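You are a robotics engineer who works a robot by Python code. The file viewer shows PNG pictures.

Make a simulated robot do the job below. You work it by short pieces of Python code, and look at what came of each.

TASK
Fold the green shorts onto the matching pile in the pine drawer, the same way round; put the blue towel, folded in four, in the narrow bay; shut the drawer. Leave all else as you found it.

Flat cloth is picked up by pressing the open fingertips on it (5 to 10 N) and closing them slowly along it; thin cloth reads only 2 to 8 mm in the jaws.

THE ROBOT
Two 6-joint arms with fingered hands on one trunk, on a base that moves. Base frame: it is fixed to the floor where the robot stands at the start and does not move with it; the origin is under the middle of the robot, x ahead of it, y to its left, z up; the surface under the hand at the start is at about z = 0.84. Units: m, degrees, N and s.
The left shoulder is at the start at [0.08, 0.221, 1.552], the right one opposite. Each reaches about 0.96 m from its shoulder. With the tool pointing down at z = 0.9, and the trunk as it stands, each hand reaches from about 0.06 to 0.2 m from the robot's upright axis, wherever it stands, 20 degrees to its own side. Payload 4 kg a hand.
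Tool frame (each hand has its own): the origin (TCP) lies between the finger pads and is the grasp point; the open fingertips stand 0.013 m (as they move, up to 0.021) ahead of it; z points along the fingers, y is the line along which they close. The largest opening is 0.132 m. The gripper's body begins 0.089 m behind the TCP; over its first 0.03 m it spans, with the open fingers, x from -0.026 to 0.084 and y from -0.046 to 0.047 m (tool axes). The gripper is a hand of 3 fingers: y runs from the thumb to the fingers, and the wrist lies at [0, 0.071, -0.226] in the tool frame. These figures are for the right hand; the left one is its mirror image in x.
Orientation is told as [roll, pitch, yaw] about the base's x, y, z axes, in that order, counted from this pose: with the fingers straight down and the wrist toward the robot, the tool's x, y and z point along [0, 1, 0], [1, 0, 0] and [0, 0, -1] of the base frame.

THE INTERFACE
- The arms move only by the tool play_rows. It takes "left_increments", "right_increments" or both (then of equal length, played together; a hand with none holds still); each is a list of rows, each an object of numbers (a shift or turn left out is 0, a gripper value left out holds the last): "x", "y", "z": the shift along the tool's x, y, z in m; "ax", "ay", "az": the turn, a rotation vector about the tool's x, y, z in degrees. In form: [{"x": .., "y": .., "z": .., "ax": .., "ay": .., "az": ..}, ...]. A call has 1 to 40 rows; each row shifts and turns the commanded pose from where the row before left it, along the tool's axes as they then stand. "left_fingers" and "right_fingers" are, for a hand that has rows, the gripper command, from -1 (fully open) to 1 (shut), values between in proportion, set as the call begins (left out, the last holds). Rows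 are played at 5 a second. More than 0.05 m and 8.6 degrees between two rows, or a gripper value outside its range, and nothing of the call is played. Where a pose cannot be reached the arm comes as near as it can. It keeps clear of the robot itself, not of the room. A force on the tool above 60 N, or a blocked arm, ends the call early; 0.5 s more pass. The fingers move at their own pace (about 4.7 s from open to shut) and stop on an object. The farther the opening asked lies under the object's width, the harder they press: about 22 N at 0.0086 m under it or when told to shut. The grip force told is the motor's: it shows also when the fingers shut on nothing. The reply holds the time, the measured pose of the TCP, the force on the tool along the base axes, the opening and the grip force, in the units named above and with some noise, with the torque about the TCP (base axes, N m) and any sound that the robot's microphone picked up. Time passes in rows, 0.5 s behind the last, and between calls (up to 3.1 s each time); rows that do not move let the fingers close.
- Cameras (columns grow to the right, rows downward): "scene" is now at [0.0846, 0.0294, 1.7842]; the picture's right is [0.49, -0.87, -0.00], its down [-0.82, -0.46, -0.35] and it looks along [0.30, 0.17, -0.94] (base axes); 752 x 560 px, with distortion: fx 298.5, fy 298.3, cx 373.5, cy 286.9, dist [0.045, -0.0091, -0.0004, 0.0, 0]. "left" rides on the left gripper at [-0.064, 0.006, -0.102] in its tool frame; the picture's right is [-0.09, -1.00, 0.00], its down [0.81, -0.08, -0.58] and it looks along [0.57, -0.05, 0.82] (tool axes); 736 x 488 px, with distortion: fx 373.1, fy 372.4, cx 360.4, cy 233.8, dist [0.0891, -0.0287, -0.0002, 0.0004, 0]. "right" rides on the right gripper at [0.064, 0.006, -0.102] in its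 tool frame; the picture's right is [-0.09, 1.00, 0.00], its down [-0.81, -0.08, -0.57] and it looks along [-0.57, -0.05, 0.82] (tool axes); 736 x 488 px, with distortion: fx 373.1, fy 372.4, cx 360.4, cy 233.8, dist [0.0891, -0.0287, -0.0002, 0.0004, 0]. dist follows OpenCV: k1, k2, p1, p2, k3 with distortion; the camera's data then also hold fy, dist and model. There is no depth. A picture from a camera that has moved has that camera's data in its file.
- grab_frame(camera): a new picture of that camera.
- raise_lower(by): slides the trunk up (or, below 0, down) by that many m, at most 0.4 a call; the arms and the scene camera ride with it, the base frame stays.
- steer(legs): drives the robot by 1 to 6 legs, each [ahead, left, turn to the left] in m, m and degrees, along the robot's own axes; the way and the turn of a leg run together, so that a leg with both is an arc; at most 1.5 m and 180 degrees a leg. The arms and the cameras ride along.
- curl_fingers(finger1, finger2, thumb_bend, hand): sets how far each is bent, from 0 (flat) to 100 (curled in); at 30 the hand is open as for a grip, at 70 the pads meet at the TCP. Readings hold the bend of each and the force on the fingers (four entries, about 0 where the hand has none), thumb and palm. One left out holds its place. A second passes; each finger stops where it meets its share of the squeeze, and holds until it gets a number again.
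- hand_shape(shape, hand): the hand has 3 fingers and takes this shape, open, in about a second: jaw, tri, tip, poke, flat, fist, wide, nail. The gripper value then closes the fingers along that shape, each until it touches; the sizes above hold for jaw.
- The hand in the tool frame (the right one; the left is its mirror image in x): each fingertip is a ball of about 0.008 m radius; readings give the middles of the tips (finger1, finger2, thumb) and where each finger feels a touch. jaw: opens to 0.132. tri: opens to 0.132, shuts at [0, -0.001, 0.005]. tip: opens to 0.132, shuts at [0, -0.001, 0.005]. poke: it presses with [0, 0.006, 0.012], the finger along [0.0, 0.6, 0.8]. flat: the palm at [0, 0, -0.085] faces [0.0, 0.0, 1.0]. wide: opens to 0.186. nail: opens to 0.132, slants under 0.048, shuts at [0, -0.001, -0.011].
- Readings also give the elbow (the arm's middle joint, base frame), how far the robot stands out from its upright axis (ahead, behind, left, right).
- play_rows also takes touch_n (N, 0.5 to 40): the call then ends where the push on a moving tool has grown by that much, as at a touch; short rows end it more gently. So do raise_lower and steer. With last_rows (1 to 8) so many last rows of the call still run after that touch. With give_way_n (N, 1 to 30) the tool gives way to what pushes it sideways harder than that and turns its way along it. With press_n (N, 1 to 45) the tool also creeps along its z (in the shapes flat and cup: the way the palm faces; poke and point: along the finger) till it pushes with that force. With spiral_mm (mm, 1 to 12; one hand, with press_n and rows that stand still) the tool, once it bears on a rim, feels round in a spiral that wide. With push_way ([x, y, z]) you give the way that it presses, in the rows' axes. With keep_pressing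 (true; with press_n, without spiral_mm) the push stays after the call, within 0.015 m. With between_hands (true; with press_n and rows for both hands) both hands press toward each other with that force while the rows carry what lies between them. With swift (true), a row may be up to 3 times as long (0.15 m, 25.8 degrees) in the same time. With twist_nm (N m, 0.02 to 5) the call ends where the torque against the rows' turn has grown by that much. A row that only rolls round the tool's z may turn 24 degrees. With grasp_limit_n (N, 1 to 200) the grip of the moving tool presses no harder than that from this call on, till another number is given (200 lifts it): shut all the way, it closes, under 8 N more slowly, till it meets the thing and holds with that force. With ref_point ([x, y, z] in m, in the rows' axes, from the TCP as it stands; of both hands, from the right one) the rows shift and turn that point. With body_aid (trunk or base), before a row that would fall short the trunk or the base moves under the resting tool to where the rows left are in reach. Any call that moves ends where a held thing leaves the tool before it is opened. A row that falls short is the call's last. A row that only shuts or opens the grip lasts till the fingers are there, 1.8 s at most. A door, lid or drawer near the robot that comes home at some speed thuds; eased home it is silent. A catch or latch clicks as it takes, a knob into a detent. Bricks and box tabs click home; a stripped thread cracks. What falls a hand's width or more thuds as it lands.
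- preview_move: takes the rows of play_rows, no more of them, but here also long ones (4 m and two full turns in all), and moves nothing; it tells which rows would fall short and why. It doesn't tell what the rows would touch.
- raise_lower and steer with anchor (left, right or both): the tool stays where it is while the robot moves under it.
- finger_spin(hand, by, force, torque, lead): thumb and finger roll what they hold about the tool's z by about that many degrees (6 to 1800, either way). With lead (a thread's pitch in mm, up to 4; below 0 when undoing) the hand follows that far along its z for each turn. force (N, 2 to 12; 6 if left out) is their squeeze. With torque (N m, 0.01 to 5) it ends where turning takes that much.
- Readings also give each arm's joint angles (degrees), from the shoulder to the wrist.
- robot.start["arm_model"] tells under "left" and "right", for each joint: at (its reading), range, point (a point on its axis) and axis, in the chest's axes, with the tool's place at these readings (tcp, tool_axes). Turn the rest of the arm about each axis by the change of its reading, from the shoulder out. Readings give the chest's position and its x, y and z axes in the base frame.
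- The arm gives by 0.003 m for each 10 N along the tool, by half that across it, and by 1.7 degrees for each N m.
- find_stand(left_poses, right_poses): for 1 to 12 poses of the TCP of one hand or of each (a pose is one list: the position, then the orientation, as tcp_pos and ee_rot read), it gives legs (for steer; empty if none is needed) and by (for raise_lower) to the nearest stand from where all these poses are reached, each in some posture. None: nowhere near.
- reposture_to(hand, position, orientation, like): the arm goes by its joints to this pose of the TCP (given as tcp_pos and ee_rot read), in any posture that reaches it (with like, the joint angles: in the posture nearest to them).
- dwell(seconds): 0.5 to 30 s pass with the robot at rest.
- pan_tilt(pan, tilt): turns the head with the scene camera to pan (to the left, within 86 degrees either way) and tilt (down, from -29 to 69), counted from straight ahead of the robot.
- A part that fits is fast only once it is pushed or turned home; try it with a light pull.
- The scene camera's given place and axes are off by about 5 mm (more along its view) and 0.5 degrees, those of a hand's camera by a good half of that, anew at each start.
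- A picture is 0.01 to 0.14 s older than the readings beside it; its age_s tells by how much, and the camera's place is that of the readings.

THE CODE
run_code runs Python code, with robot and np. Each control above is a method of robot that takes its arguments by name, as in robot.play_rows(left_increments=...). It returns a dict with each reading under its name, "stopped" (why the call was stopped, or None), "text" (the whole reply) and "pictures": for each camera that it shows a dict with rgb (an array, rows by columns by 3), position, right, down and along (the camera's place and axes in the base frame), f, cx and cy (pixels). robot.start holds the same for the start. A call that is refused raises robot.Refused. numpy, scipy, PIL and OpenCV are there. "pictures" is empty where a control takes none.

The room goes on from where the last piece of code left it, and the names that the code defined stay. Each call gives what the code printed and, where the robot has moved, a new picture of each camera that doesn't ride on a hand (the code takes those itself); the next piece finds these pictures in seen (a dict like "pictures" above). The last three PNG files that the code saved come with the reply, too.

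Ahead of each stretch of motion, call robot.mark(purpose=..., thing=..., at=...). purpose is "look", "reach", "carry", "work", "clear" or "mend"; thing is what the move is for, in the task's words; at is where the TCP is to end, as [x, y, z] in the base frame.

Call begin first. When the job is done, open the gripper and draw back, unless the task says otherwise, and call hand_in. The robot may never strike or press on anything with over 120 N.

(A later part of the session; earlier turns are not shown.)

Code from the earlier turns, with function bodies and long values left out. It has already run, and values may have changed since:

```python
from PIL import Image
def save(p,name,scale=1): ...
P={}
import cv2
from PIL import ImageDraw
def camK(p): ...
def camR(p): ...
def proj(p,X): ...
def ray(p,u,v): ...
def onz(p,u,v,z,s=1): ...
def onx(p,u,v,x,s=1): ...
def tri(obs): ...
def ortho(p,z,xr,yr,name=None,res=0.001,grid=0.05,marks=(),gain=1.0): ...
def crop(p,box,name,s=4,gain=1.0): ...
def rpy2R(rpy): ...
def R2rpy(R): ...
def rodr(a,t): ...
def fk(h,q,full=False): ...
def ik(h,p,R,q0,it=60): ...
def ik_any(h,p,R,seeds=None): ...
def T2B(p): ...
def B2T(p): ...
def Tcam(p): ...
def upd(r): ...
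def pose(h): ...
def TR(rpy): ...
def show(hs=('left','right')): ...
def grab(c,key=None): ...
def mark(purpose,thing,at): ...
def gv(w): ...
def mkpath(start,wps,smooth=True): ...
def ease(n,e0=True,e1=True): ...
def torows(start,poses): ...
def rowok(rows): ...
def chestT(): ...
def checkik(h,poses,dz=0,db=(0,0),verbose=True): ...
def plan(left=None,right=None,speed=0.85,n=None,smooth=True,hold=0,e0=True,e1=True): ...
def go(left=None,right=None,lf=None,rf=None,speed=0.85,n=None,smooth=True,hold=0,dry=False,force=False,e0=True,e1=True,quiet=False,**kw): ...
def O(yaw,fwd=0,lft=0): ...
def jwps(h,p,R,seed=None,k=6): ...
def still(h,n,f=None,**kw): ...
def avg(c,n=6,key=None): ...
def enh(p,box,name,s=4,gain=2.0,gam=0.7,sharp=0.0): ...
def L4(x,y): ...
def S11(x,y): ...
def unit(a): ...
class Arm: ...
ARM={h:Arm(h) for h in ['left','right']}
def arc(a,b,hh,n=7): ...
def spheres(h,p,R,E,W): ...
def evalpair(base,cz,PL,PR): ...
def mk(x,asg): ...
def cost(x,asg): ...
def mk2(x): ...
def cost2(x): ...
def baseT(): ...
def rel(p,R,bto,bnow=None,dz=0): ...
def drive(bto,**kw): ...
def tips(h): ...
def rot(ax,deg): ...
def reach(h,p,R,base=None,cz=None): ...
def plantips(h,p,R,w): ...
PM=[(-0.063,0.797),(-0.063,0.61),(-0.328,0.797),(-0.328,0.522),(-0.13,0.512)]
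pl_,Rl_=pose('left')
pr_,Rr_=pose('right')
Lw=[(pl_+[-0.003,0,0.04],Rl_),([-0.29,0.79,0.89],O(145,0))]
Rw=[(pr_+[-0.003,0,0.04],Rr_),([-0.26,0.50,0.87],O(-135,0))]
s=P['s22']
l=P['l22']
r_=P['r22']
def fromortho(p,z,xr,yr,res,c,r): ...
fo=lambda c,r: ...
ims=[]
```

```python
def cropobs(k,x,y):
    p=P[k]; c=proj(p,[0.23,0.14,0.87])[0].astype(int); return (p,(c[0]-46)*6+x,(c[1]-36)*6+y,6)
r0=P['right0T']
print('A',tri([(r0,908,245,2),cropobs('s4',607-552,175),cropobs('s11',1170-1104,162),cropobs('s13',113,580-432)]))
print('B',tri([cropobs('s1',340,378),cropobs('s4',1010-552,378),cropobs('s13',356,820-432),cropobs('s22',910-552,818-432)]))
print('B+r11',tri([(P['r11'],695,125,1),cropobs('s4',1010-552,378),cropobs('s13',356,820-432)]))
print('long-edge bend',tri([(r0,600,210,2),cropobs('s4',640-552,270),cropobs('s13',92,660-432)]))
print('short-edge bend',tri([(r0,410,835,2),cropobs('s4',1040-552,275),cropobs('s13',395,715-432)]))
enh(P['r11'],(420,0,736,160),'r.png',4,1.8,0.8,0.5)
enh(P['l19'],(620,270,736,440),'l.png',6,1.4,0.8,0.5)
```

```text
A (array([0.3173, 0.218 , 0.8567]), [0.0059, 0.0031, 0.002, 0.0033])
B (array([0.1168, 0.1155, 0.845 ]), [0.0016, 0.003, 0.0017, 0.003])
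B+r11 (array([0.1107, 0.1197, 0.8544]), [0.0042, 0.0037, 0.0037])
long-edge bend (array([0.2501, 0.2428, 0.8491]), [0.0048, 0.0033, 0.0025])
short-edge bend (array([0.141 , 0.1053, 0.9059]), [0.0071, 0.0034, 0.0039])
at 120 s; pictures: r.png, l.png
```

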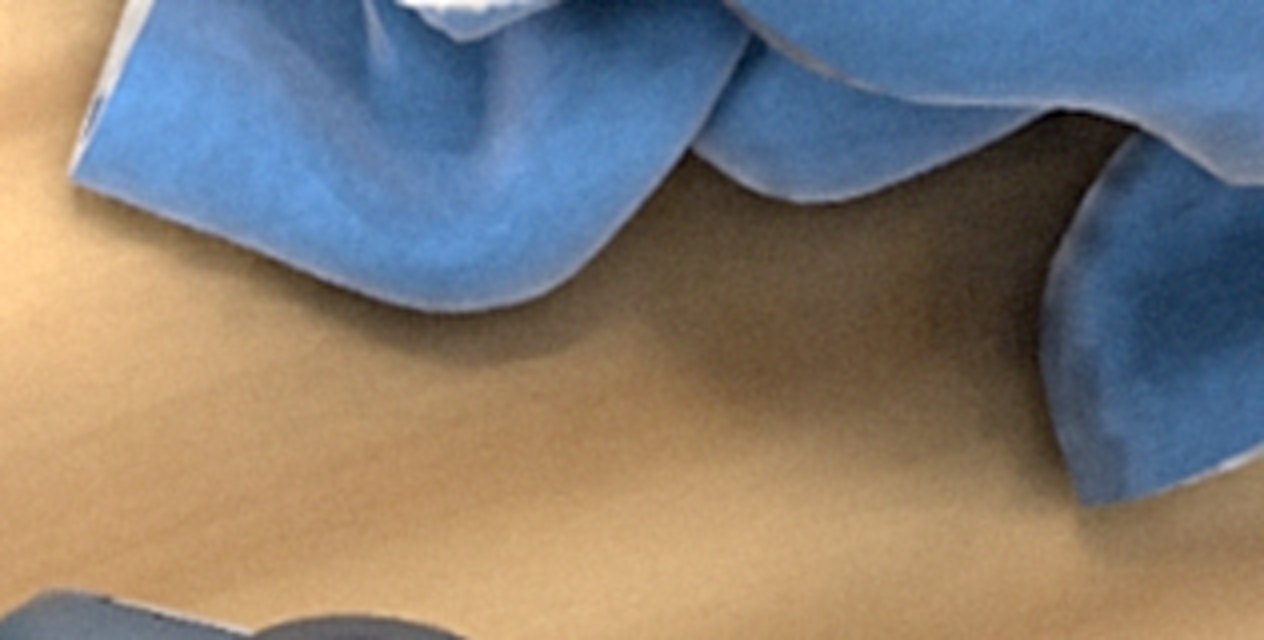

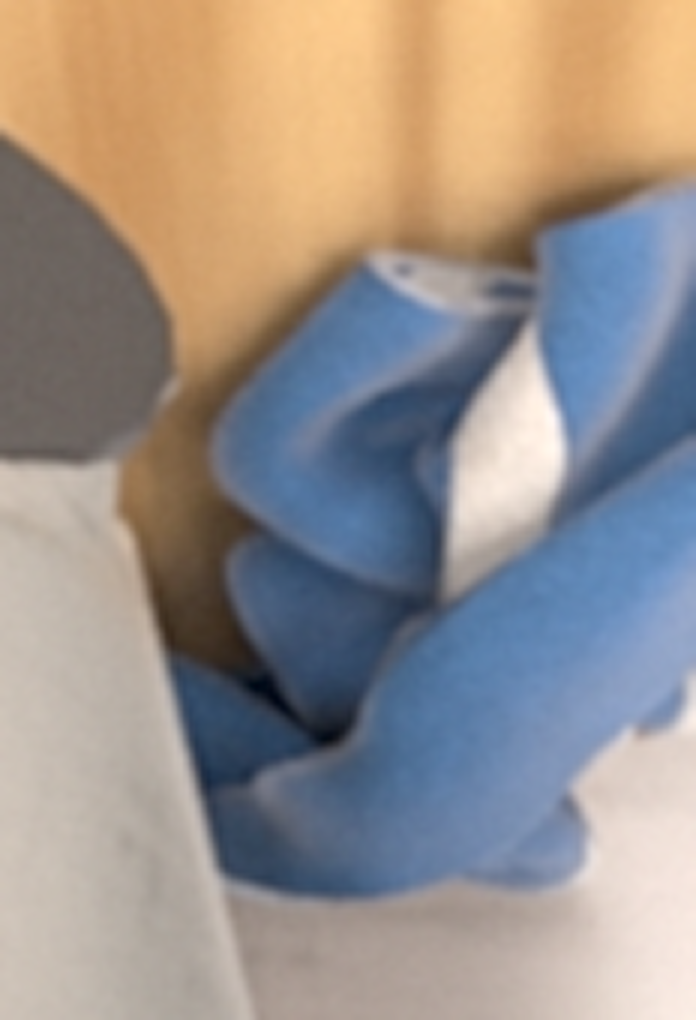

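```python
BE=np.array([-0.465,0.40,0.0])
Lt=rel([0.29,0.24,0.965],O(118,8,-5),BE); Rt=rel([0.07,0.135,0.965],O(-140,5,-14),BE)
Lw=[([-0.2,0.72,0.94],O(138,3)),Lt]; Rw=[([-0.25,0.45,0.93],O(-137,2,-5)),Rt]
rows,poses=plan(Lw,Rw); print(evalpair(baseT(),1.35,poses['left'],poses['right']))
print(reach('left',[0.30,0.22,0.857],O(115,5),BE),reach('right',[0.12,0.115,0.86],O(-140,5,-10),BE))
go(left=Lw,right=Rw,dry=True)
```

```text
(np.float64(14.885832763943768), np.float64(0.1223924824875569), np.float64(0.7021904598978476), np.float64(0.03179430418269388))
(0.769, None) (0.512, 35)
  ik left bad [] min [-26.  -1.   0.  37.  17. -87. 134.] max [ -8.  58.   0. 123.  29. -55. 157.] min v of joints 0.54
  ik right bad [] min [ -2.   1.   0. 117.  16. -98. 137.] max [  5.  11.   0. 123.  25. -86. 144.] min v of joints 0.40
rows 12
every row is in reach
left fingertips at the last pose, as now bent (base frame): [[0.242, 0.188, 0.957], [0.224, 0.172, 0.954], [0.263, 0.143, 0.964]]
right fingertips at the last pose, as now bent (base frame): [[0.049, -0.011, 0.966], [0.03, 0.003, 0.96], [0.07, 0.034, 0.959]]
at 120 s; pictures: scene
```

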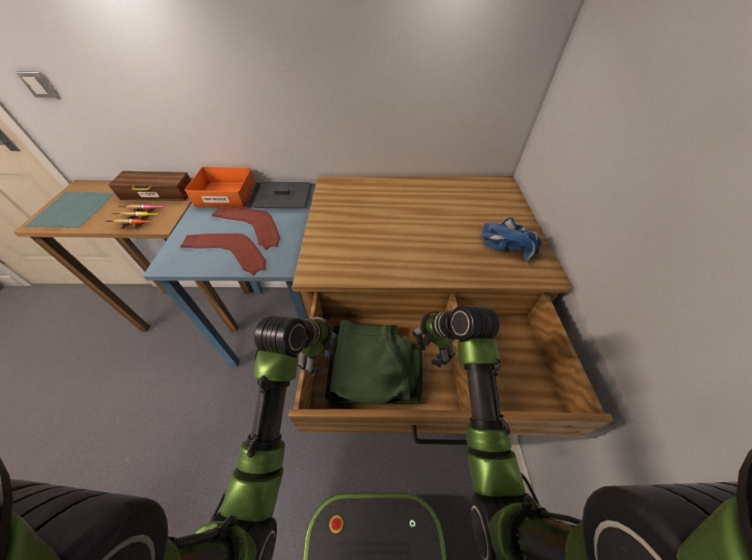

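```python
for b in [(-0.465,0.40,0),(-0.475,0.39,-12),(-0.345,0.40,0),(-0.355,0.40,-10)]:
    print(b,[((y,f,sl),reach('left',[0.295,0.215,0.857],O(y,f,sl),np.array(b))) for y,f,sl in [(105,0,0),(105,15,-8),(105,25,-15),(105,35,-20)]])
```

```text
(-0.465, 0.4, 0) [((105, 0, 0), (0.79, None)), ((105, 15, -8), (0.739, None)), ((105, 25, -15), (0.716, 24)), ((105, 35, -20), (0.704, 35))]
(-0.475, 0.39, -12) [((105, 0, 0), (0.748, None)), ((105, 15, -8), (0.699, 39)), ((105, 25, -15), (0.677, 51)), ((105, 35, -20), (0.666, 55))]
(-0.345, 0.4, 0) [((105, 0, 0), (0.692, 42)), ((105, 15, -8), (0.644, 48)), ((105, 25, -15), (0.624, 58)), ((105, 35, -20), (0.616, 72))]
(-0.355, 0.4, -10) [((105, 0, 0), (0.663, 39)), ((105, 15, -8), (0.616, 46)), ((105, 25, -15), (0.596, 56)), ((105, 35, -20), (0.59, 65))]
at 120 s; pictures: none, as the robot has not moved
```

```python
Rp=O(-120,0)
Rw=[([-0.42,0.475,0.862],O(-123,0)),([-0.462,0.47,0.83],Rp),([-0.45,0.47,0.795],Rp)]
go(right=Rw,speed=0.7,dry=True)
mark('reach','pine drawer',Rw[-1][0])
r=go(right=Rw,speed=0.7)
if not r['stopped']:
    mark('work','pine drawer',[-0.255,0.47,0.795])
    r=go(right=[([-0.255,0.47,0.795],Rp)],speed=0.42)
save(grab('right'),'r.png',1)
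s=avg('scene',4,'s23')
ortho(s,0.812,(-0.40,0.1),(0.0,0.95),'o.png',res=0.001,gain=2.0)
```

```text
ik right bad [] min [ -2. -32.   0. 119.  26. -90. 114.] max [  7.  -2.   0. 137.  36. -82. 142.] min v of joints 0.41
rows 9
every row is in reach
right fingertips at the last pose, as now bent (base frame): [[-0.189, 0.019, 0.789], [-0.211, 0.026, 0.789], [-0.184, 0.069, 0.79]]
t 122.5 stopped None | base uv [-0.7509  0.6518] hd 0.5 chest z 1.350
  right [-0.4494  0.4695  0.7943] [   0.4   -0.1 -119.9] F [-2.  -1.9  3.5] w 0.034 g 0.2 ff [0.0, 0.0, 0.1, 0.1, 0.0, 0.0] q [7.3, -30.6, 0.0, 129.1, 36.4, -81.9, 112.9]
t 125.2 stopped None | base uv [-0.7509  0.6518] hd 0.5 chest z 1.350
  right [-0.2557  0.4698  0.7948] [   0.     0.3 -119.7] F [-5.8 -2.9  4.1] w 0.032 g 0.1 ff [0.0, 0.0, 0.1, 0.1, 3.3, 0.0] q [4.1, 0.1, 0.0, 104.0, 35.7, -84.7, 118.8]
at 125 s; pictures: scene, r.png, o.png
```

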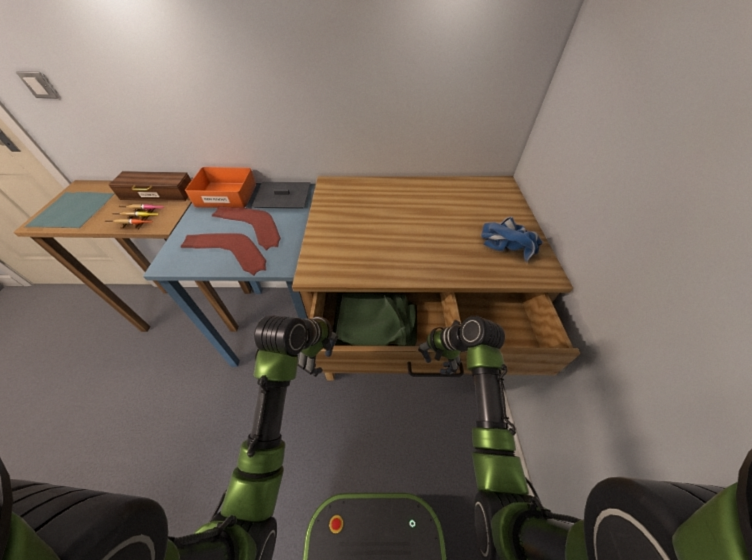

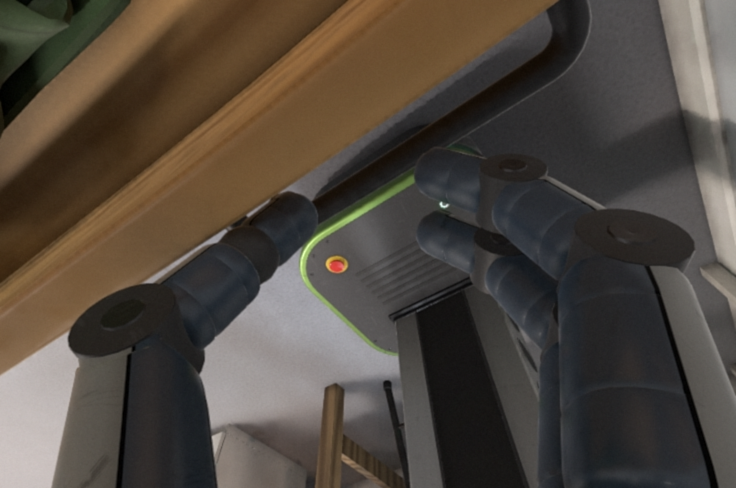

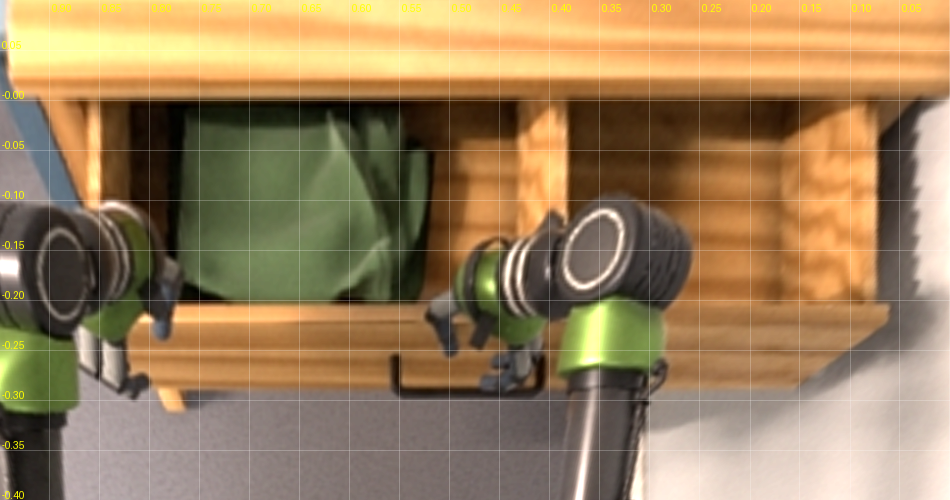

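```python
BE=np.array([-0.335,0.41,0.0])
Lt=rel([0.29,0.235,0.955],O(108,3,-3),BE); Rt=rel([0.075,0.125,0.965],O(-142,5,-14),BE)
p,R=pose('right')
Lw=[([-0.24,0.70,0.94],O(135,3)),Lt]; Rw=[(p+[-0.012,0,0.06],R),Rt]
rows,poses=plan(Lw,Rw); print(evalpair(baseT(),1.35,poses['left'],poses['right']))
go(left=Lw,right=Rw,dry=True)
```

```text
(np.float64(4.929245106749335), np.float64(0.08823172875491946), np.float64(0.6265695012758185), np.float64(0.024936944784306747))
  ik left bad [] min [-31.  -1.   0.  71.  16. -88. 140.] max [ -9.  40.   0. 123.  27. -76. 158.] min v of joints 0.52
  ik right bad [] min [   3.   -6.    0.  105.   18. -101.  120.] max [ 11.   1.   0. 141.  35. -86. 136.] min v of joints 0.38
rows 10
every row is in reach
left fingertips at the last pose, as now bent (base frame): [[0.122, 0.148, 0.948], [0.101, 0.136, 0.946], [0.136, 0.099, 0.952]]
right fingertips at the last pose, as now bent (base frame): [[-0.07, -0.055, 0.966], [-0.088, -0.04, 0.96], [-0.047, -0.011, 0.96]]
at 125 s; pictures: scene
```

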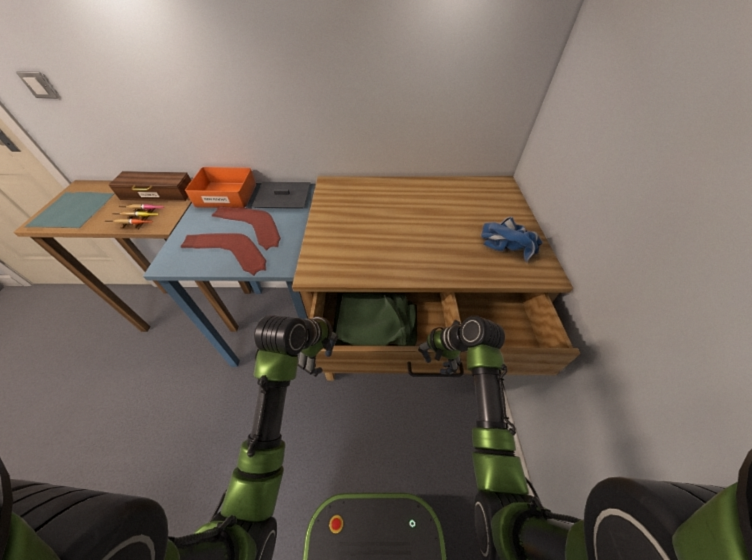

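```python
mark('reach','blue towel',[0.29,0.235,0.955])
r=go(left=Lw,right=Rw,lf=gv(0.05),rf=gv(0.05))
if not r['stopped']: r=drive(BE)
enh(avg('left',2,'l24'),(0,0,736,488),'l.png',2,1.3,0.8); enh(avg('right',2,'r24'),(0,0,736,488),'r.png',2,1.3,0.8); avg('scene',3,'s24');
```

```text
t 127.9 stopped None | base uv [-0.751   0.6518] hd 0.5 chest z 1.349
  left [-0.1255  0.4807  0.9543] [ -2.    3.6 108.2] F [-1.4 -0.8 -6.5] w 0.05 g 0.0 ff [0.1, 0.0, 0.0, 0.1, 0.0, 0.0] q [-31.9, 39.7, 0.0, 71.9, 26.1, -76.1, 140.8]
  right [-0.3383  0.3712  0.9654] [  14.1   -4.8 -142.4] F [-2.5 -2.2  3.5] w 0.0512 g 0.1 ff [0.0, 0.0, 0.1, 0.0, 0.0, 0.0] q [11.1, -6.7, 0.0, 142.3, 18.3, -101.4, 135.2]
t 131.5 stopped None | base uv [-0.3344  0.4136] hd -0.0 chest z 1.350
  left [0.2893 0.2367 0.9546] [ -2.    3.6 107.6] F [-1.7 -2.2 -6.7] w 0.05 g 0.1 ff [0.1, 0.0, 0.0, 0.0, 0.0, 0.0] q [-31.8, 39.8, 0.0, 71.8, 26.1, -76.2, 140.7]
  right [0.0756 0.1285 0.9656] [  14.1   -4.8 -142.8] F [-2.6 -2.2  3.8] w 0.0512 g 0.1 ff [0.1, 0.0, 0.1, 0.0, 0.0, 0.0] q [11.1, -6.7, 0.0, 142.3, 18.3, -101.5, 135.2]
at 132 s; pictures: scene, l.png, r.png
```

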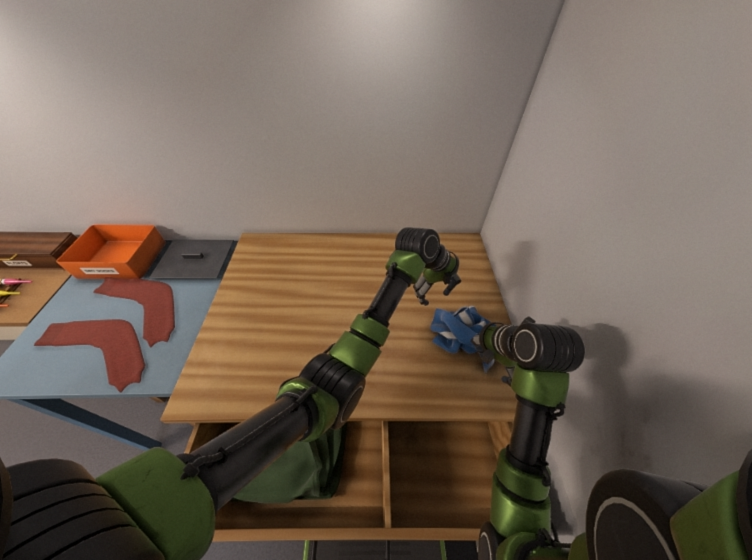

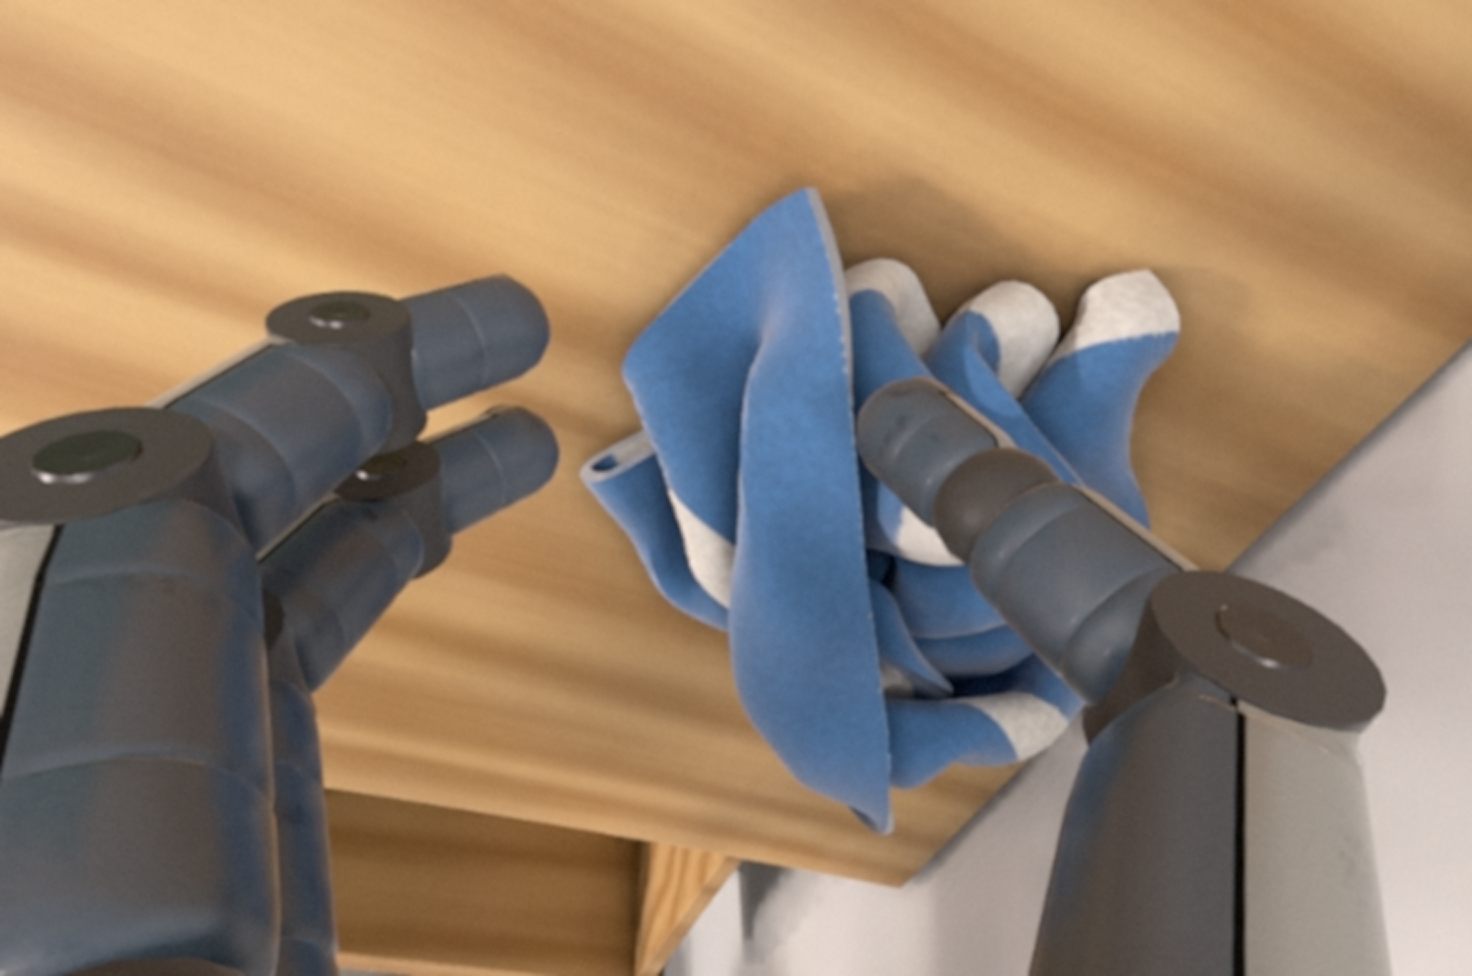

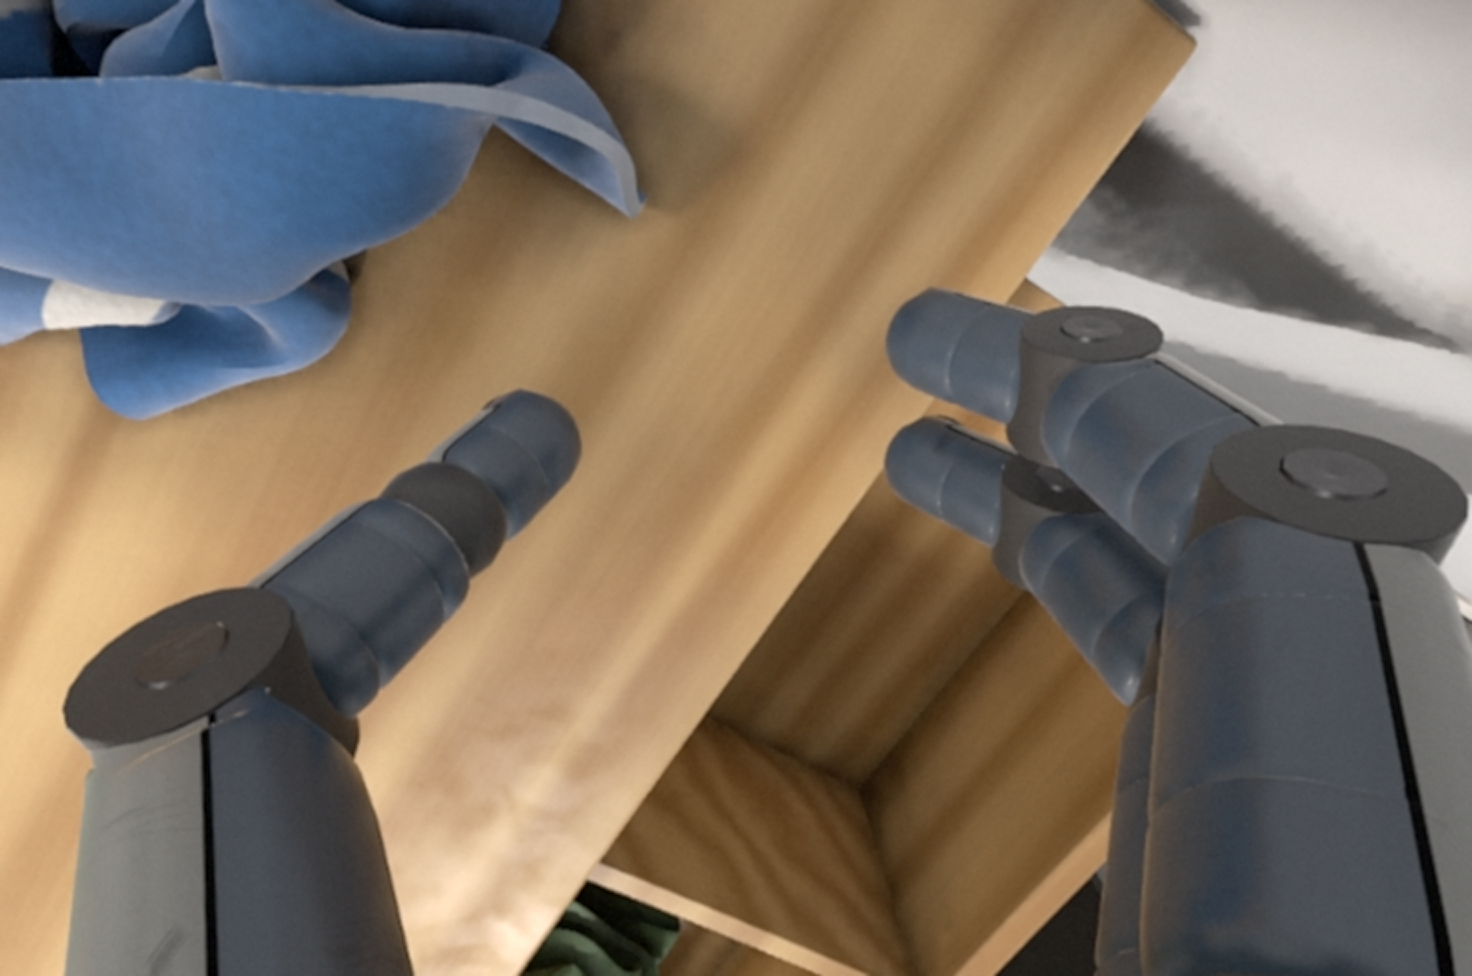

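```python
l=P['l24'];r_=P['r24'];s=P['s24']
enh(r_,(200,0,360,130),'r.png',8,1.5,0.8,0.8)
print('A',tri([(l,812,188,2),(r0,908,245,2)]))
print('long-edge bend',tri([(l,624,368,2),(r0,595,213,2)]))
print('B',tri([(r_,637,210,2),(P['r11'],420*4+1095,503,4),cropobs('s4',1010-552,378)]))
print('notch',tri([(r_,492,122,2),(P['r11'],420*4+1140,130,4)]))
# short edge: intersect the edge seen from two cameras
def edge3d(pa,ptsa,pb,ptsb,s=2):
    pb_=np.array(ptsb,float); out=[]
    for u,v in ptsa:
        rr=ray(pa,(u+.5)/s-.5,(v+.5)/s-.5); ts=np.linspace(0.08,0.45,1500); X=pa['position']+ts[:,None]*rr; uv=(proj(pb,X)+.5)*s-.5
        d=np.full(len(ts),1e9)
        for a,b in zip(pb_[:-1],pb_[1:]):
            t=np.clip((uv-a)@(b-a)/((b-a)@(b-a)),0,1); d=np.minimum(d,np.linalg.norm(uv-a-t[:,None]*(b-a),axis=1))
        i=d.argmin(); out.append(np.r_[X[i],d[i]])
    return np.array(out)
E0=[(908,247),(880,315),(848,370),(800,435),(750,495),(665,585),(615,640),(550,720),(470,805),(425,832),(405,836)]
print(edge3d(l,[(826,230),(843,290),(850,370),(860,480),(870,590),(885,700),(889,790)],r0,E0))
print(edge3d(r_,[(0,79),(200,80),(400,91),(500,101),(570,123),(615,155),(632,195)],l,[(812,188),(826,230),(843,290),(850,370),(860,480),(870,590),(885,700),(889,790),(890,830)]))
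```

```text
A (array([0.3141, 0.2169, 0.8676]), [0.0006, 0.0006])
long-edge bend (array([0.2512, 0.2435, 0.8673]), [0.0012, 0.0012])
B (array([0.1103, 0.114 , 0.8512]), [0.0045, 0.002, 0.0063])
notch (array([0.1515, 0.1121, 0.8653]), [0.0045, 0.0045])
[[0.3084 0.2121 0.8762 0.0028]
 [0.299  0.2044 0.8853 0.0676]
 [0.2856 0.1982 0.8986 0.1352]
 [0.2642 0.1864 0.9096 0.078 ]
 [0.2388 0.1714 0.9172 0.0736]
 [0.2127 0.1551 0.9271 0.0179]
 [0.1891 0.143  0.9356 0.0574]]
[[ 0.2267  0.1584  0.8909  0.0164]
 [ 0.1882  0.1345  0.9041  0.0429]
 [ 0.156   0.1152  0.9046  0.0126]
 [ 0.1379  0.1058  0.9095  0.0074]
 [ 0.1254  0.1018  0.9035 12.017 ]
 [ 0.1149  0.1021  0.8989 29.5939]
 [ 0.1079  0.1072  0.8979 51.4844]]
at 132 s; pictures: r.png
```

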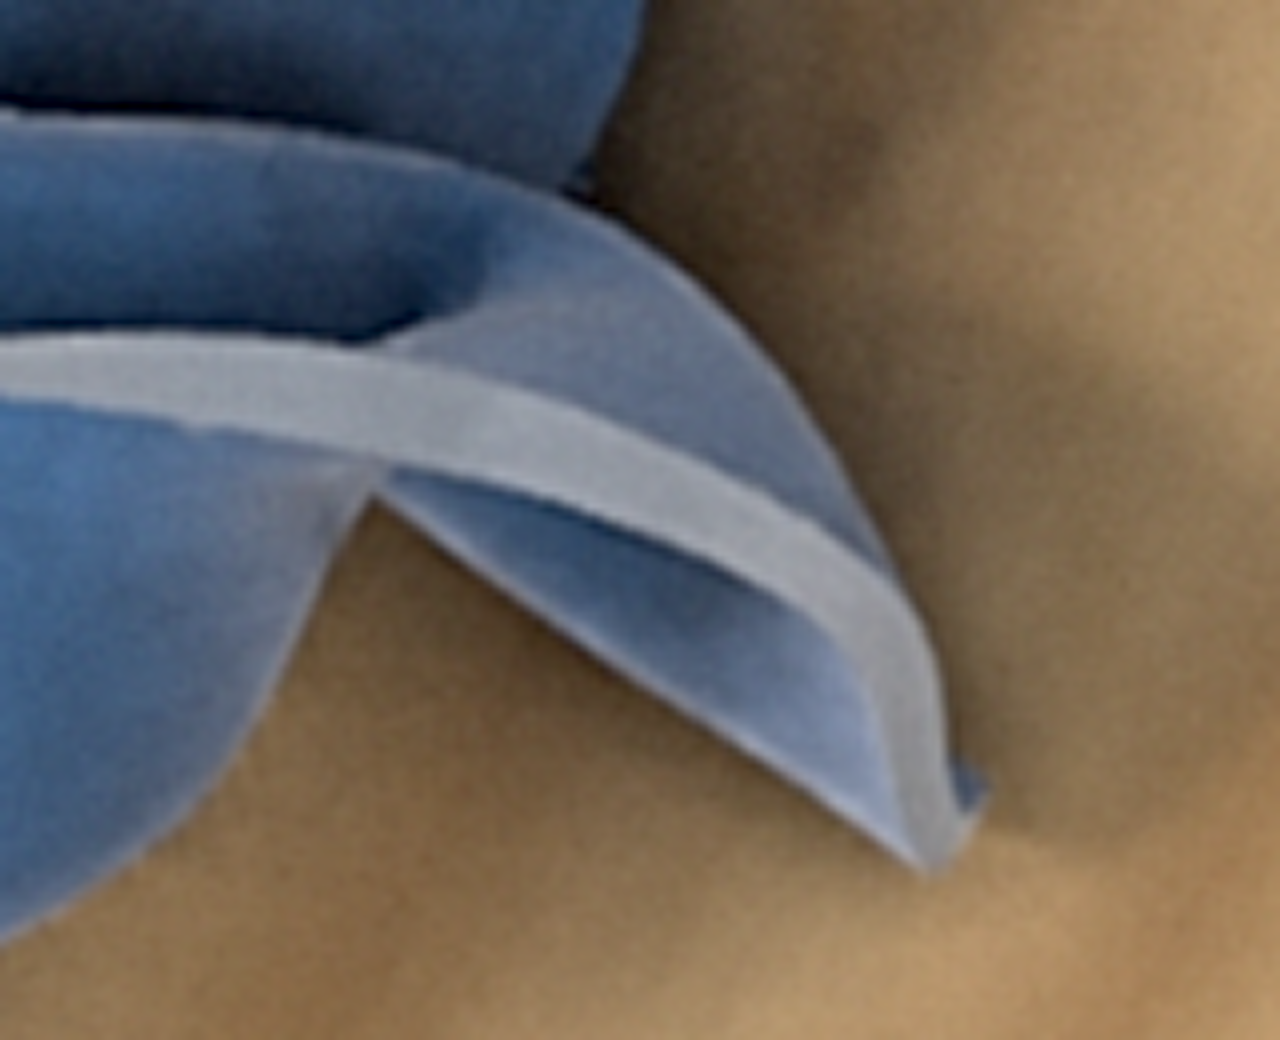

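```python
print('loop1',tri([(l,885,262,2),(r0,876,368,2)]),tri([(l,868,292,2),(r0,858,372,2)]))
print('loop2',tri([(l,1020,283,2),(r0,935,478,2)]),'loop3',tri([(l,1150,272,2),(r0,996,540,2)]))
print(edge3d(l,[(790,195),(740,235),(690,290),(640,345)],r0,[(908,245),(850,225),(780,213),(700,208),(610,207),(590,218)]))
RA=O(98,3,4); RB=O(-100,2,-20)
GA=np.array([0.297,0.214,0.879]); GB=np.array([0.126,0.112,0.868])
print(reach('left',GA,RA),reach('right',GB,RB),evalpair(baseT(),1.35,[(GA,RA)],[(GB,RB)]))
def drawpts(p,pts,name,s=2,box=None,col=(255,0,0)):
    im=Image.fromarray((255*np.clip(p['rgb']*1.3/255,0,1)**0.8).astype(np.uint8)).resize((p['rgb'].shape[1]*s,p['rgb'].shape[0]*s),Image.BICUBIC); d=ImageDraw.Draw(im)
    for X in pts:
        u,v=(proj(p,X)[0]+.5)*s-.5; rr=0.009*p['f']*s/((np.array(X)-p['position'])@p['along']); d.ellipse([u-rr,v-rr,u+rr,v+rr],outline=col,width=2)
    (im.crop(box) if box else im).save(name)
m=plantips('left',GA,RA,0.032)+plantips('right',GB,RB,0.032); print(np.array(m))
drawpts(l,m,'l.png',2,(500,100,1250,900)); drawpts(r_,m,'r.png',2,(0,0,900,450)); drawpts(r0,m,'r0.png',2,(300,150,1100,900))
for p_,R_,h in [(GB,RB,'right')]:
    c,Rc=chestT(); o=ARM[h].ik(Rc.T@(p_-c),Rc.T@R_); sp=spheres(h,Rc.T@(p_-c),Rc.T@R_,o[2],o[3]); print('wall gap',((sp[:,:3]@Rc.T+c)[:,1]-sp[:,3]).min())
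```

```text
loop1 (array([0.3034, 0.1881, 0.8638]), [0.0018, 0.0018]) (array([0.2979, 0.1938, 0.8753]), [0.0008, 0.0008])
loop2 (array([0.3124, 0.1535, 0.8684]), [0.0017, 0.0017]) loop3 (array([0.3271, 0.118 , 0.8602]), [0.0006, 0.0006])
[[0.2872 0.1878 0.723  1.0886]
 [0.2891 0.2222 0.8314 8.6324]
 [0.2893 0.2405 0.8969 3.0645]
 [0.2803 0.2486 0.9143 0.0142]]
(0.688, 45) (0.442, 3) (np.float64(3.3634423153736037), np.float64(0.05409531690767373), np.float64(0.6879459489020776), np.float64(0.047772549146644874))
[[0.3057 0.2408 0.8753]
 [0.2819 0.2375 0.8738]
 [0.3007 0.1896 0.8735]
 [0.1335 0.0849 0.8718]
 [0.1099 0.0887 0.8695]
 [0.1306 0.1338 0.856 ]]
wall gap 0.07132181367561116
at 132 s; pictures: l.png, r.png, r0.png
```

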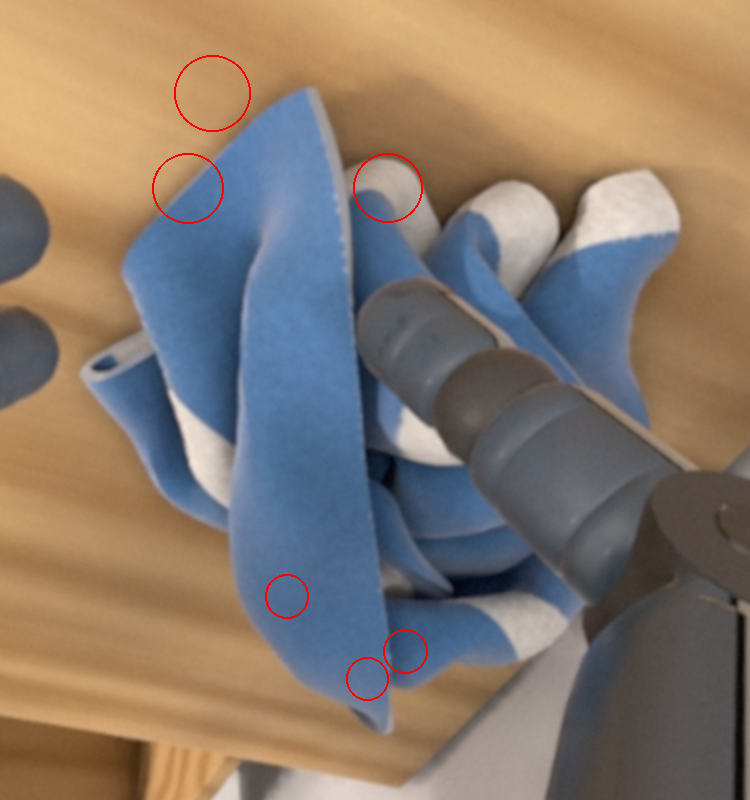

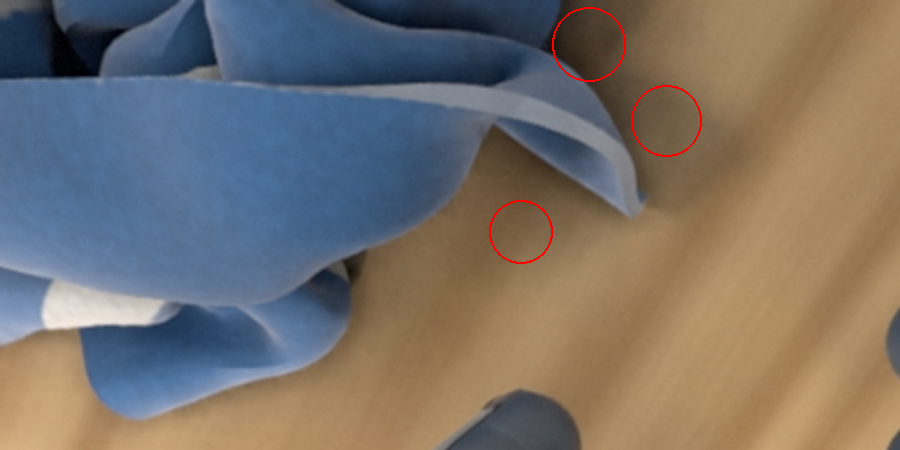

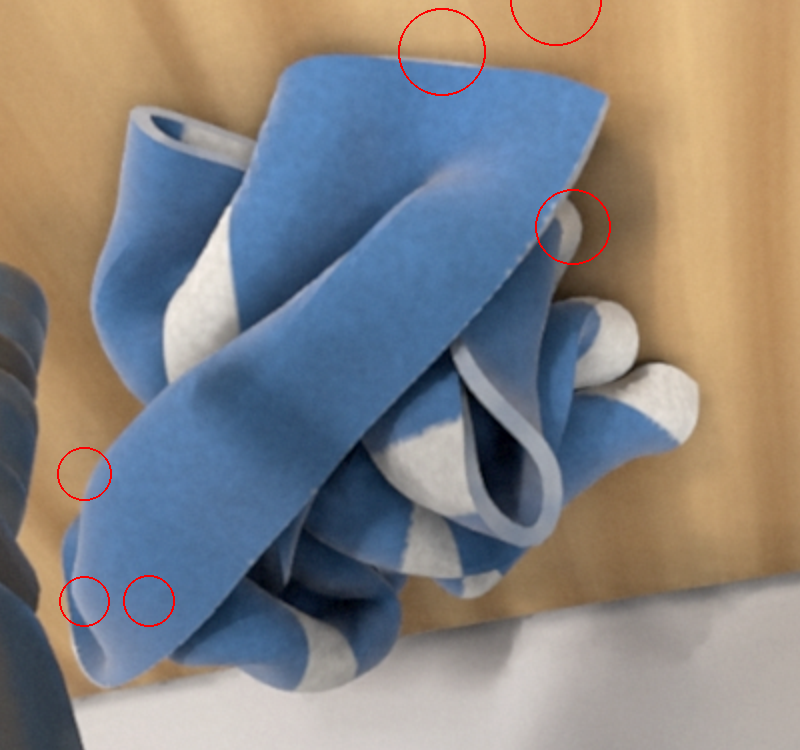

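```python
RA=O(116,-2,8); RB=O(-104,3,-16)
GA=np.array([0.298,0.216,0.877]); GB=np.array([0.128,0.109,0.868])
print(reach('left',GA,RA),reach('right',GB,RB),evalpair(baseT(),1.35,[(GA,RA)],[(GB,RB)]))
print(np.array(plantips('left',GA,RA,0.034)+plantips('right',GB,RB,0.04)))
Lw=[(GA+[0.003,0.003,0.045],RA),(GA,RA)]; Rw=[(GB+[-0.006,-0.002,0.058],O(-113,5,-16)),(GB,RB)]
rows,poses=plan(Lw,Rw,speed=0.5); print(evalpair(baseT(),1.35,poses['left'],poses['right']))
go(left=Lw,right=Rw,speed=0.5,dry=True)
```

```text
(0.698, 24) (0.44, 6) (np.float64(5.649274411639652), np.float64(0.06790321491892094), np.float64(0.6982406989124599), np.float64(0.04881106040649354))
[[0.2972 0.2452 0.8751]
 [0.2757 0.2347 0.8744]
 [0.3092 0.1934 0.8694]
 [0.1327 0.0775 0.871 ]
 [0.1095 0.083  0.8682]
 [0.1354 0.135  0.8568]]
(np.float64(3.3600936886990382), np.float64(0.06790321491892094), np.float64(0.6982406989124598), np.float64(0.042431127565792426))
  ik left bad [] min [-36.  41.   0.  40.  14. -76. 141.] max [-32.  51.   0.  70.  26. -62. 149.] min v of joints 0.22
  ik right bad [] min [  11.   -5.    0.  117.   19. -112.   99.] max [  14.    2.    0.  141.   27. -102.  134.] min v of joints 0.10
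rows 11
every row is in reach
left fingertips at the last pose, as now bent (base frame): [[0.58, -0.021, 0.877], [0.561, -0.037, 0.876], [0.611, -0.081, 0.868]]
right fingertips at the last pose, as now bent (base frame): [[0.456, -0.228, 0.873], [0.432, -0.227, 0.87], [0.448, -0.161, 0.855]]
at 132 s; pictures: scene
```

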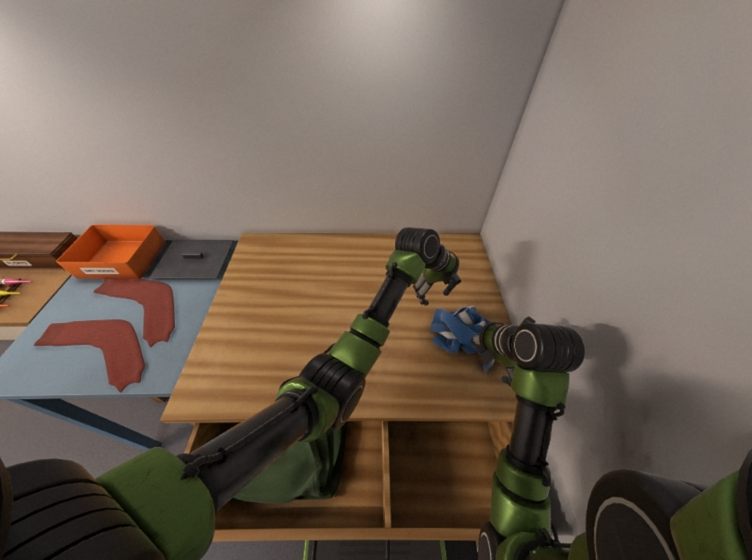

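```python
RB=O(-104,6,-17)
Rw=[(GB+[-0.008,-0.001,0.058],O(-115,7,-17)),(GB,RB)]
mark('reach','blue towel',GA)
r=go(left=Lw,right=Rw,speed=0.5,lf=gv(0.034),rf=gv(0.04))
enh(grab('left','l25'),(0,0,736,488),'l.png',2,1.3,0.8); enh(grab('right','r25'),(0,0,736,488),'r.png',2,1.3,0.8)
```

```text
t 134.9 stopped None | base uv [-0.3345  0.4137] hd -0.0 chest z 1.349
  left [0.2985 0.2165 0.8773] [ -1.6  -8.1 116. ] F [-1.4 -1.5 -5.9] w 0.0355 g 0.0 ff [0.0, 0.1, 0.0, 0.0, 0.0, 0.0] q [-35.9, 49.7, 0.0, 42.6, 14.8, -63.6, 148.0]
  right [0.1281 0.1092 0.8682] [  10.   -15.  -105.6] F [-2.1 -1.6  3.2] w 0.0405 g 0.0 ff [0.0, 0.1, 0.0, 0.0, 0.1, 0.1] q [13.3, -1.0, 0.0, 119.3, 26.0, -106.8, 97.6]
at 135 s; pictures: scene, l.png, r.png
```

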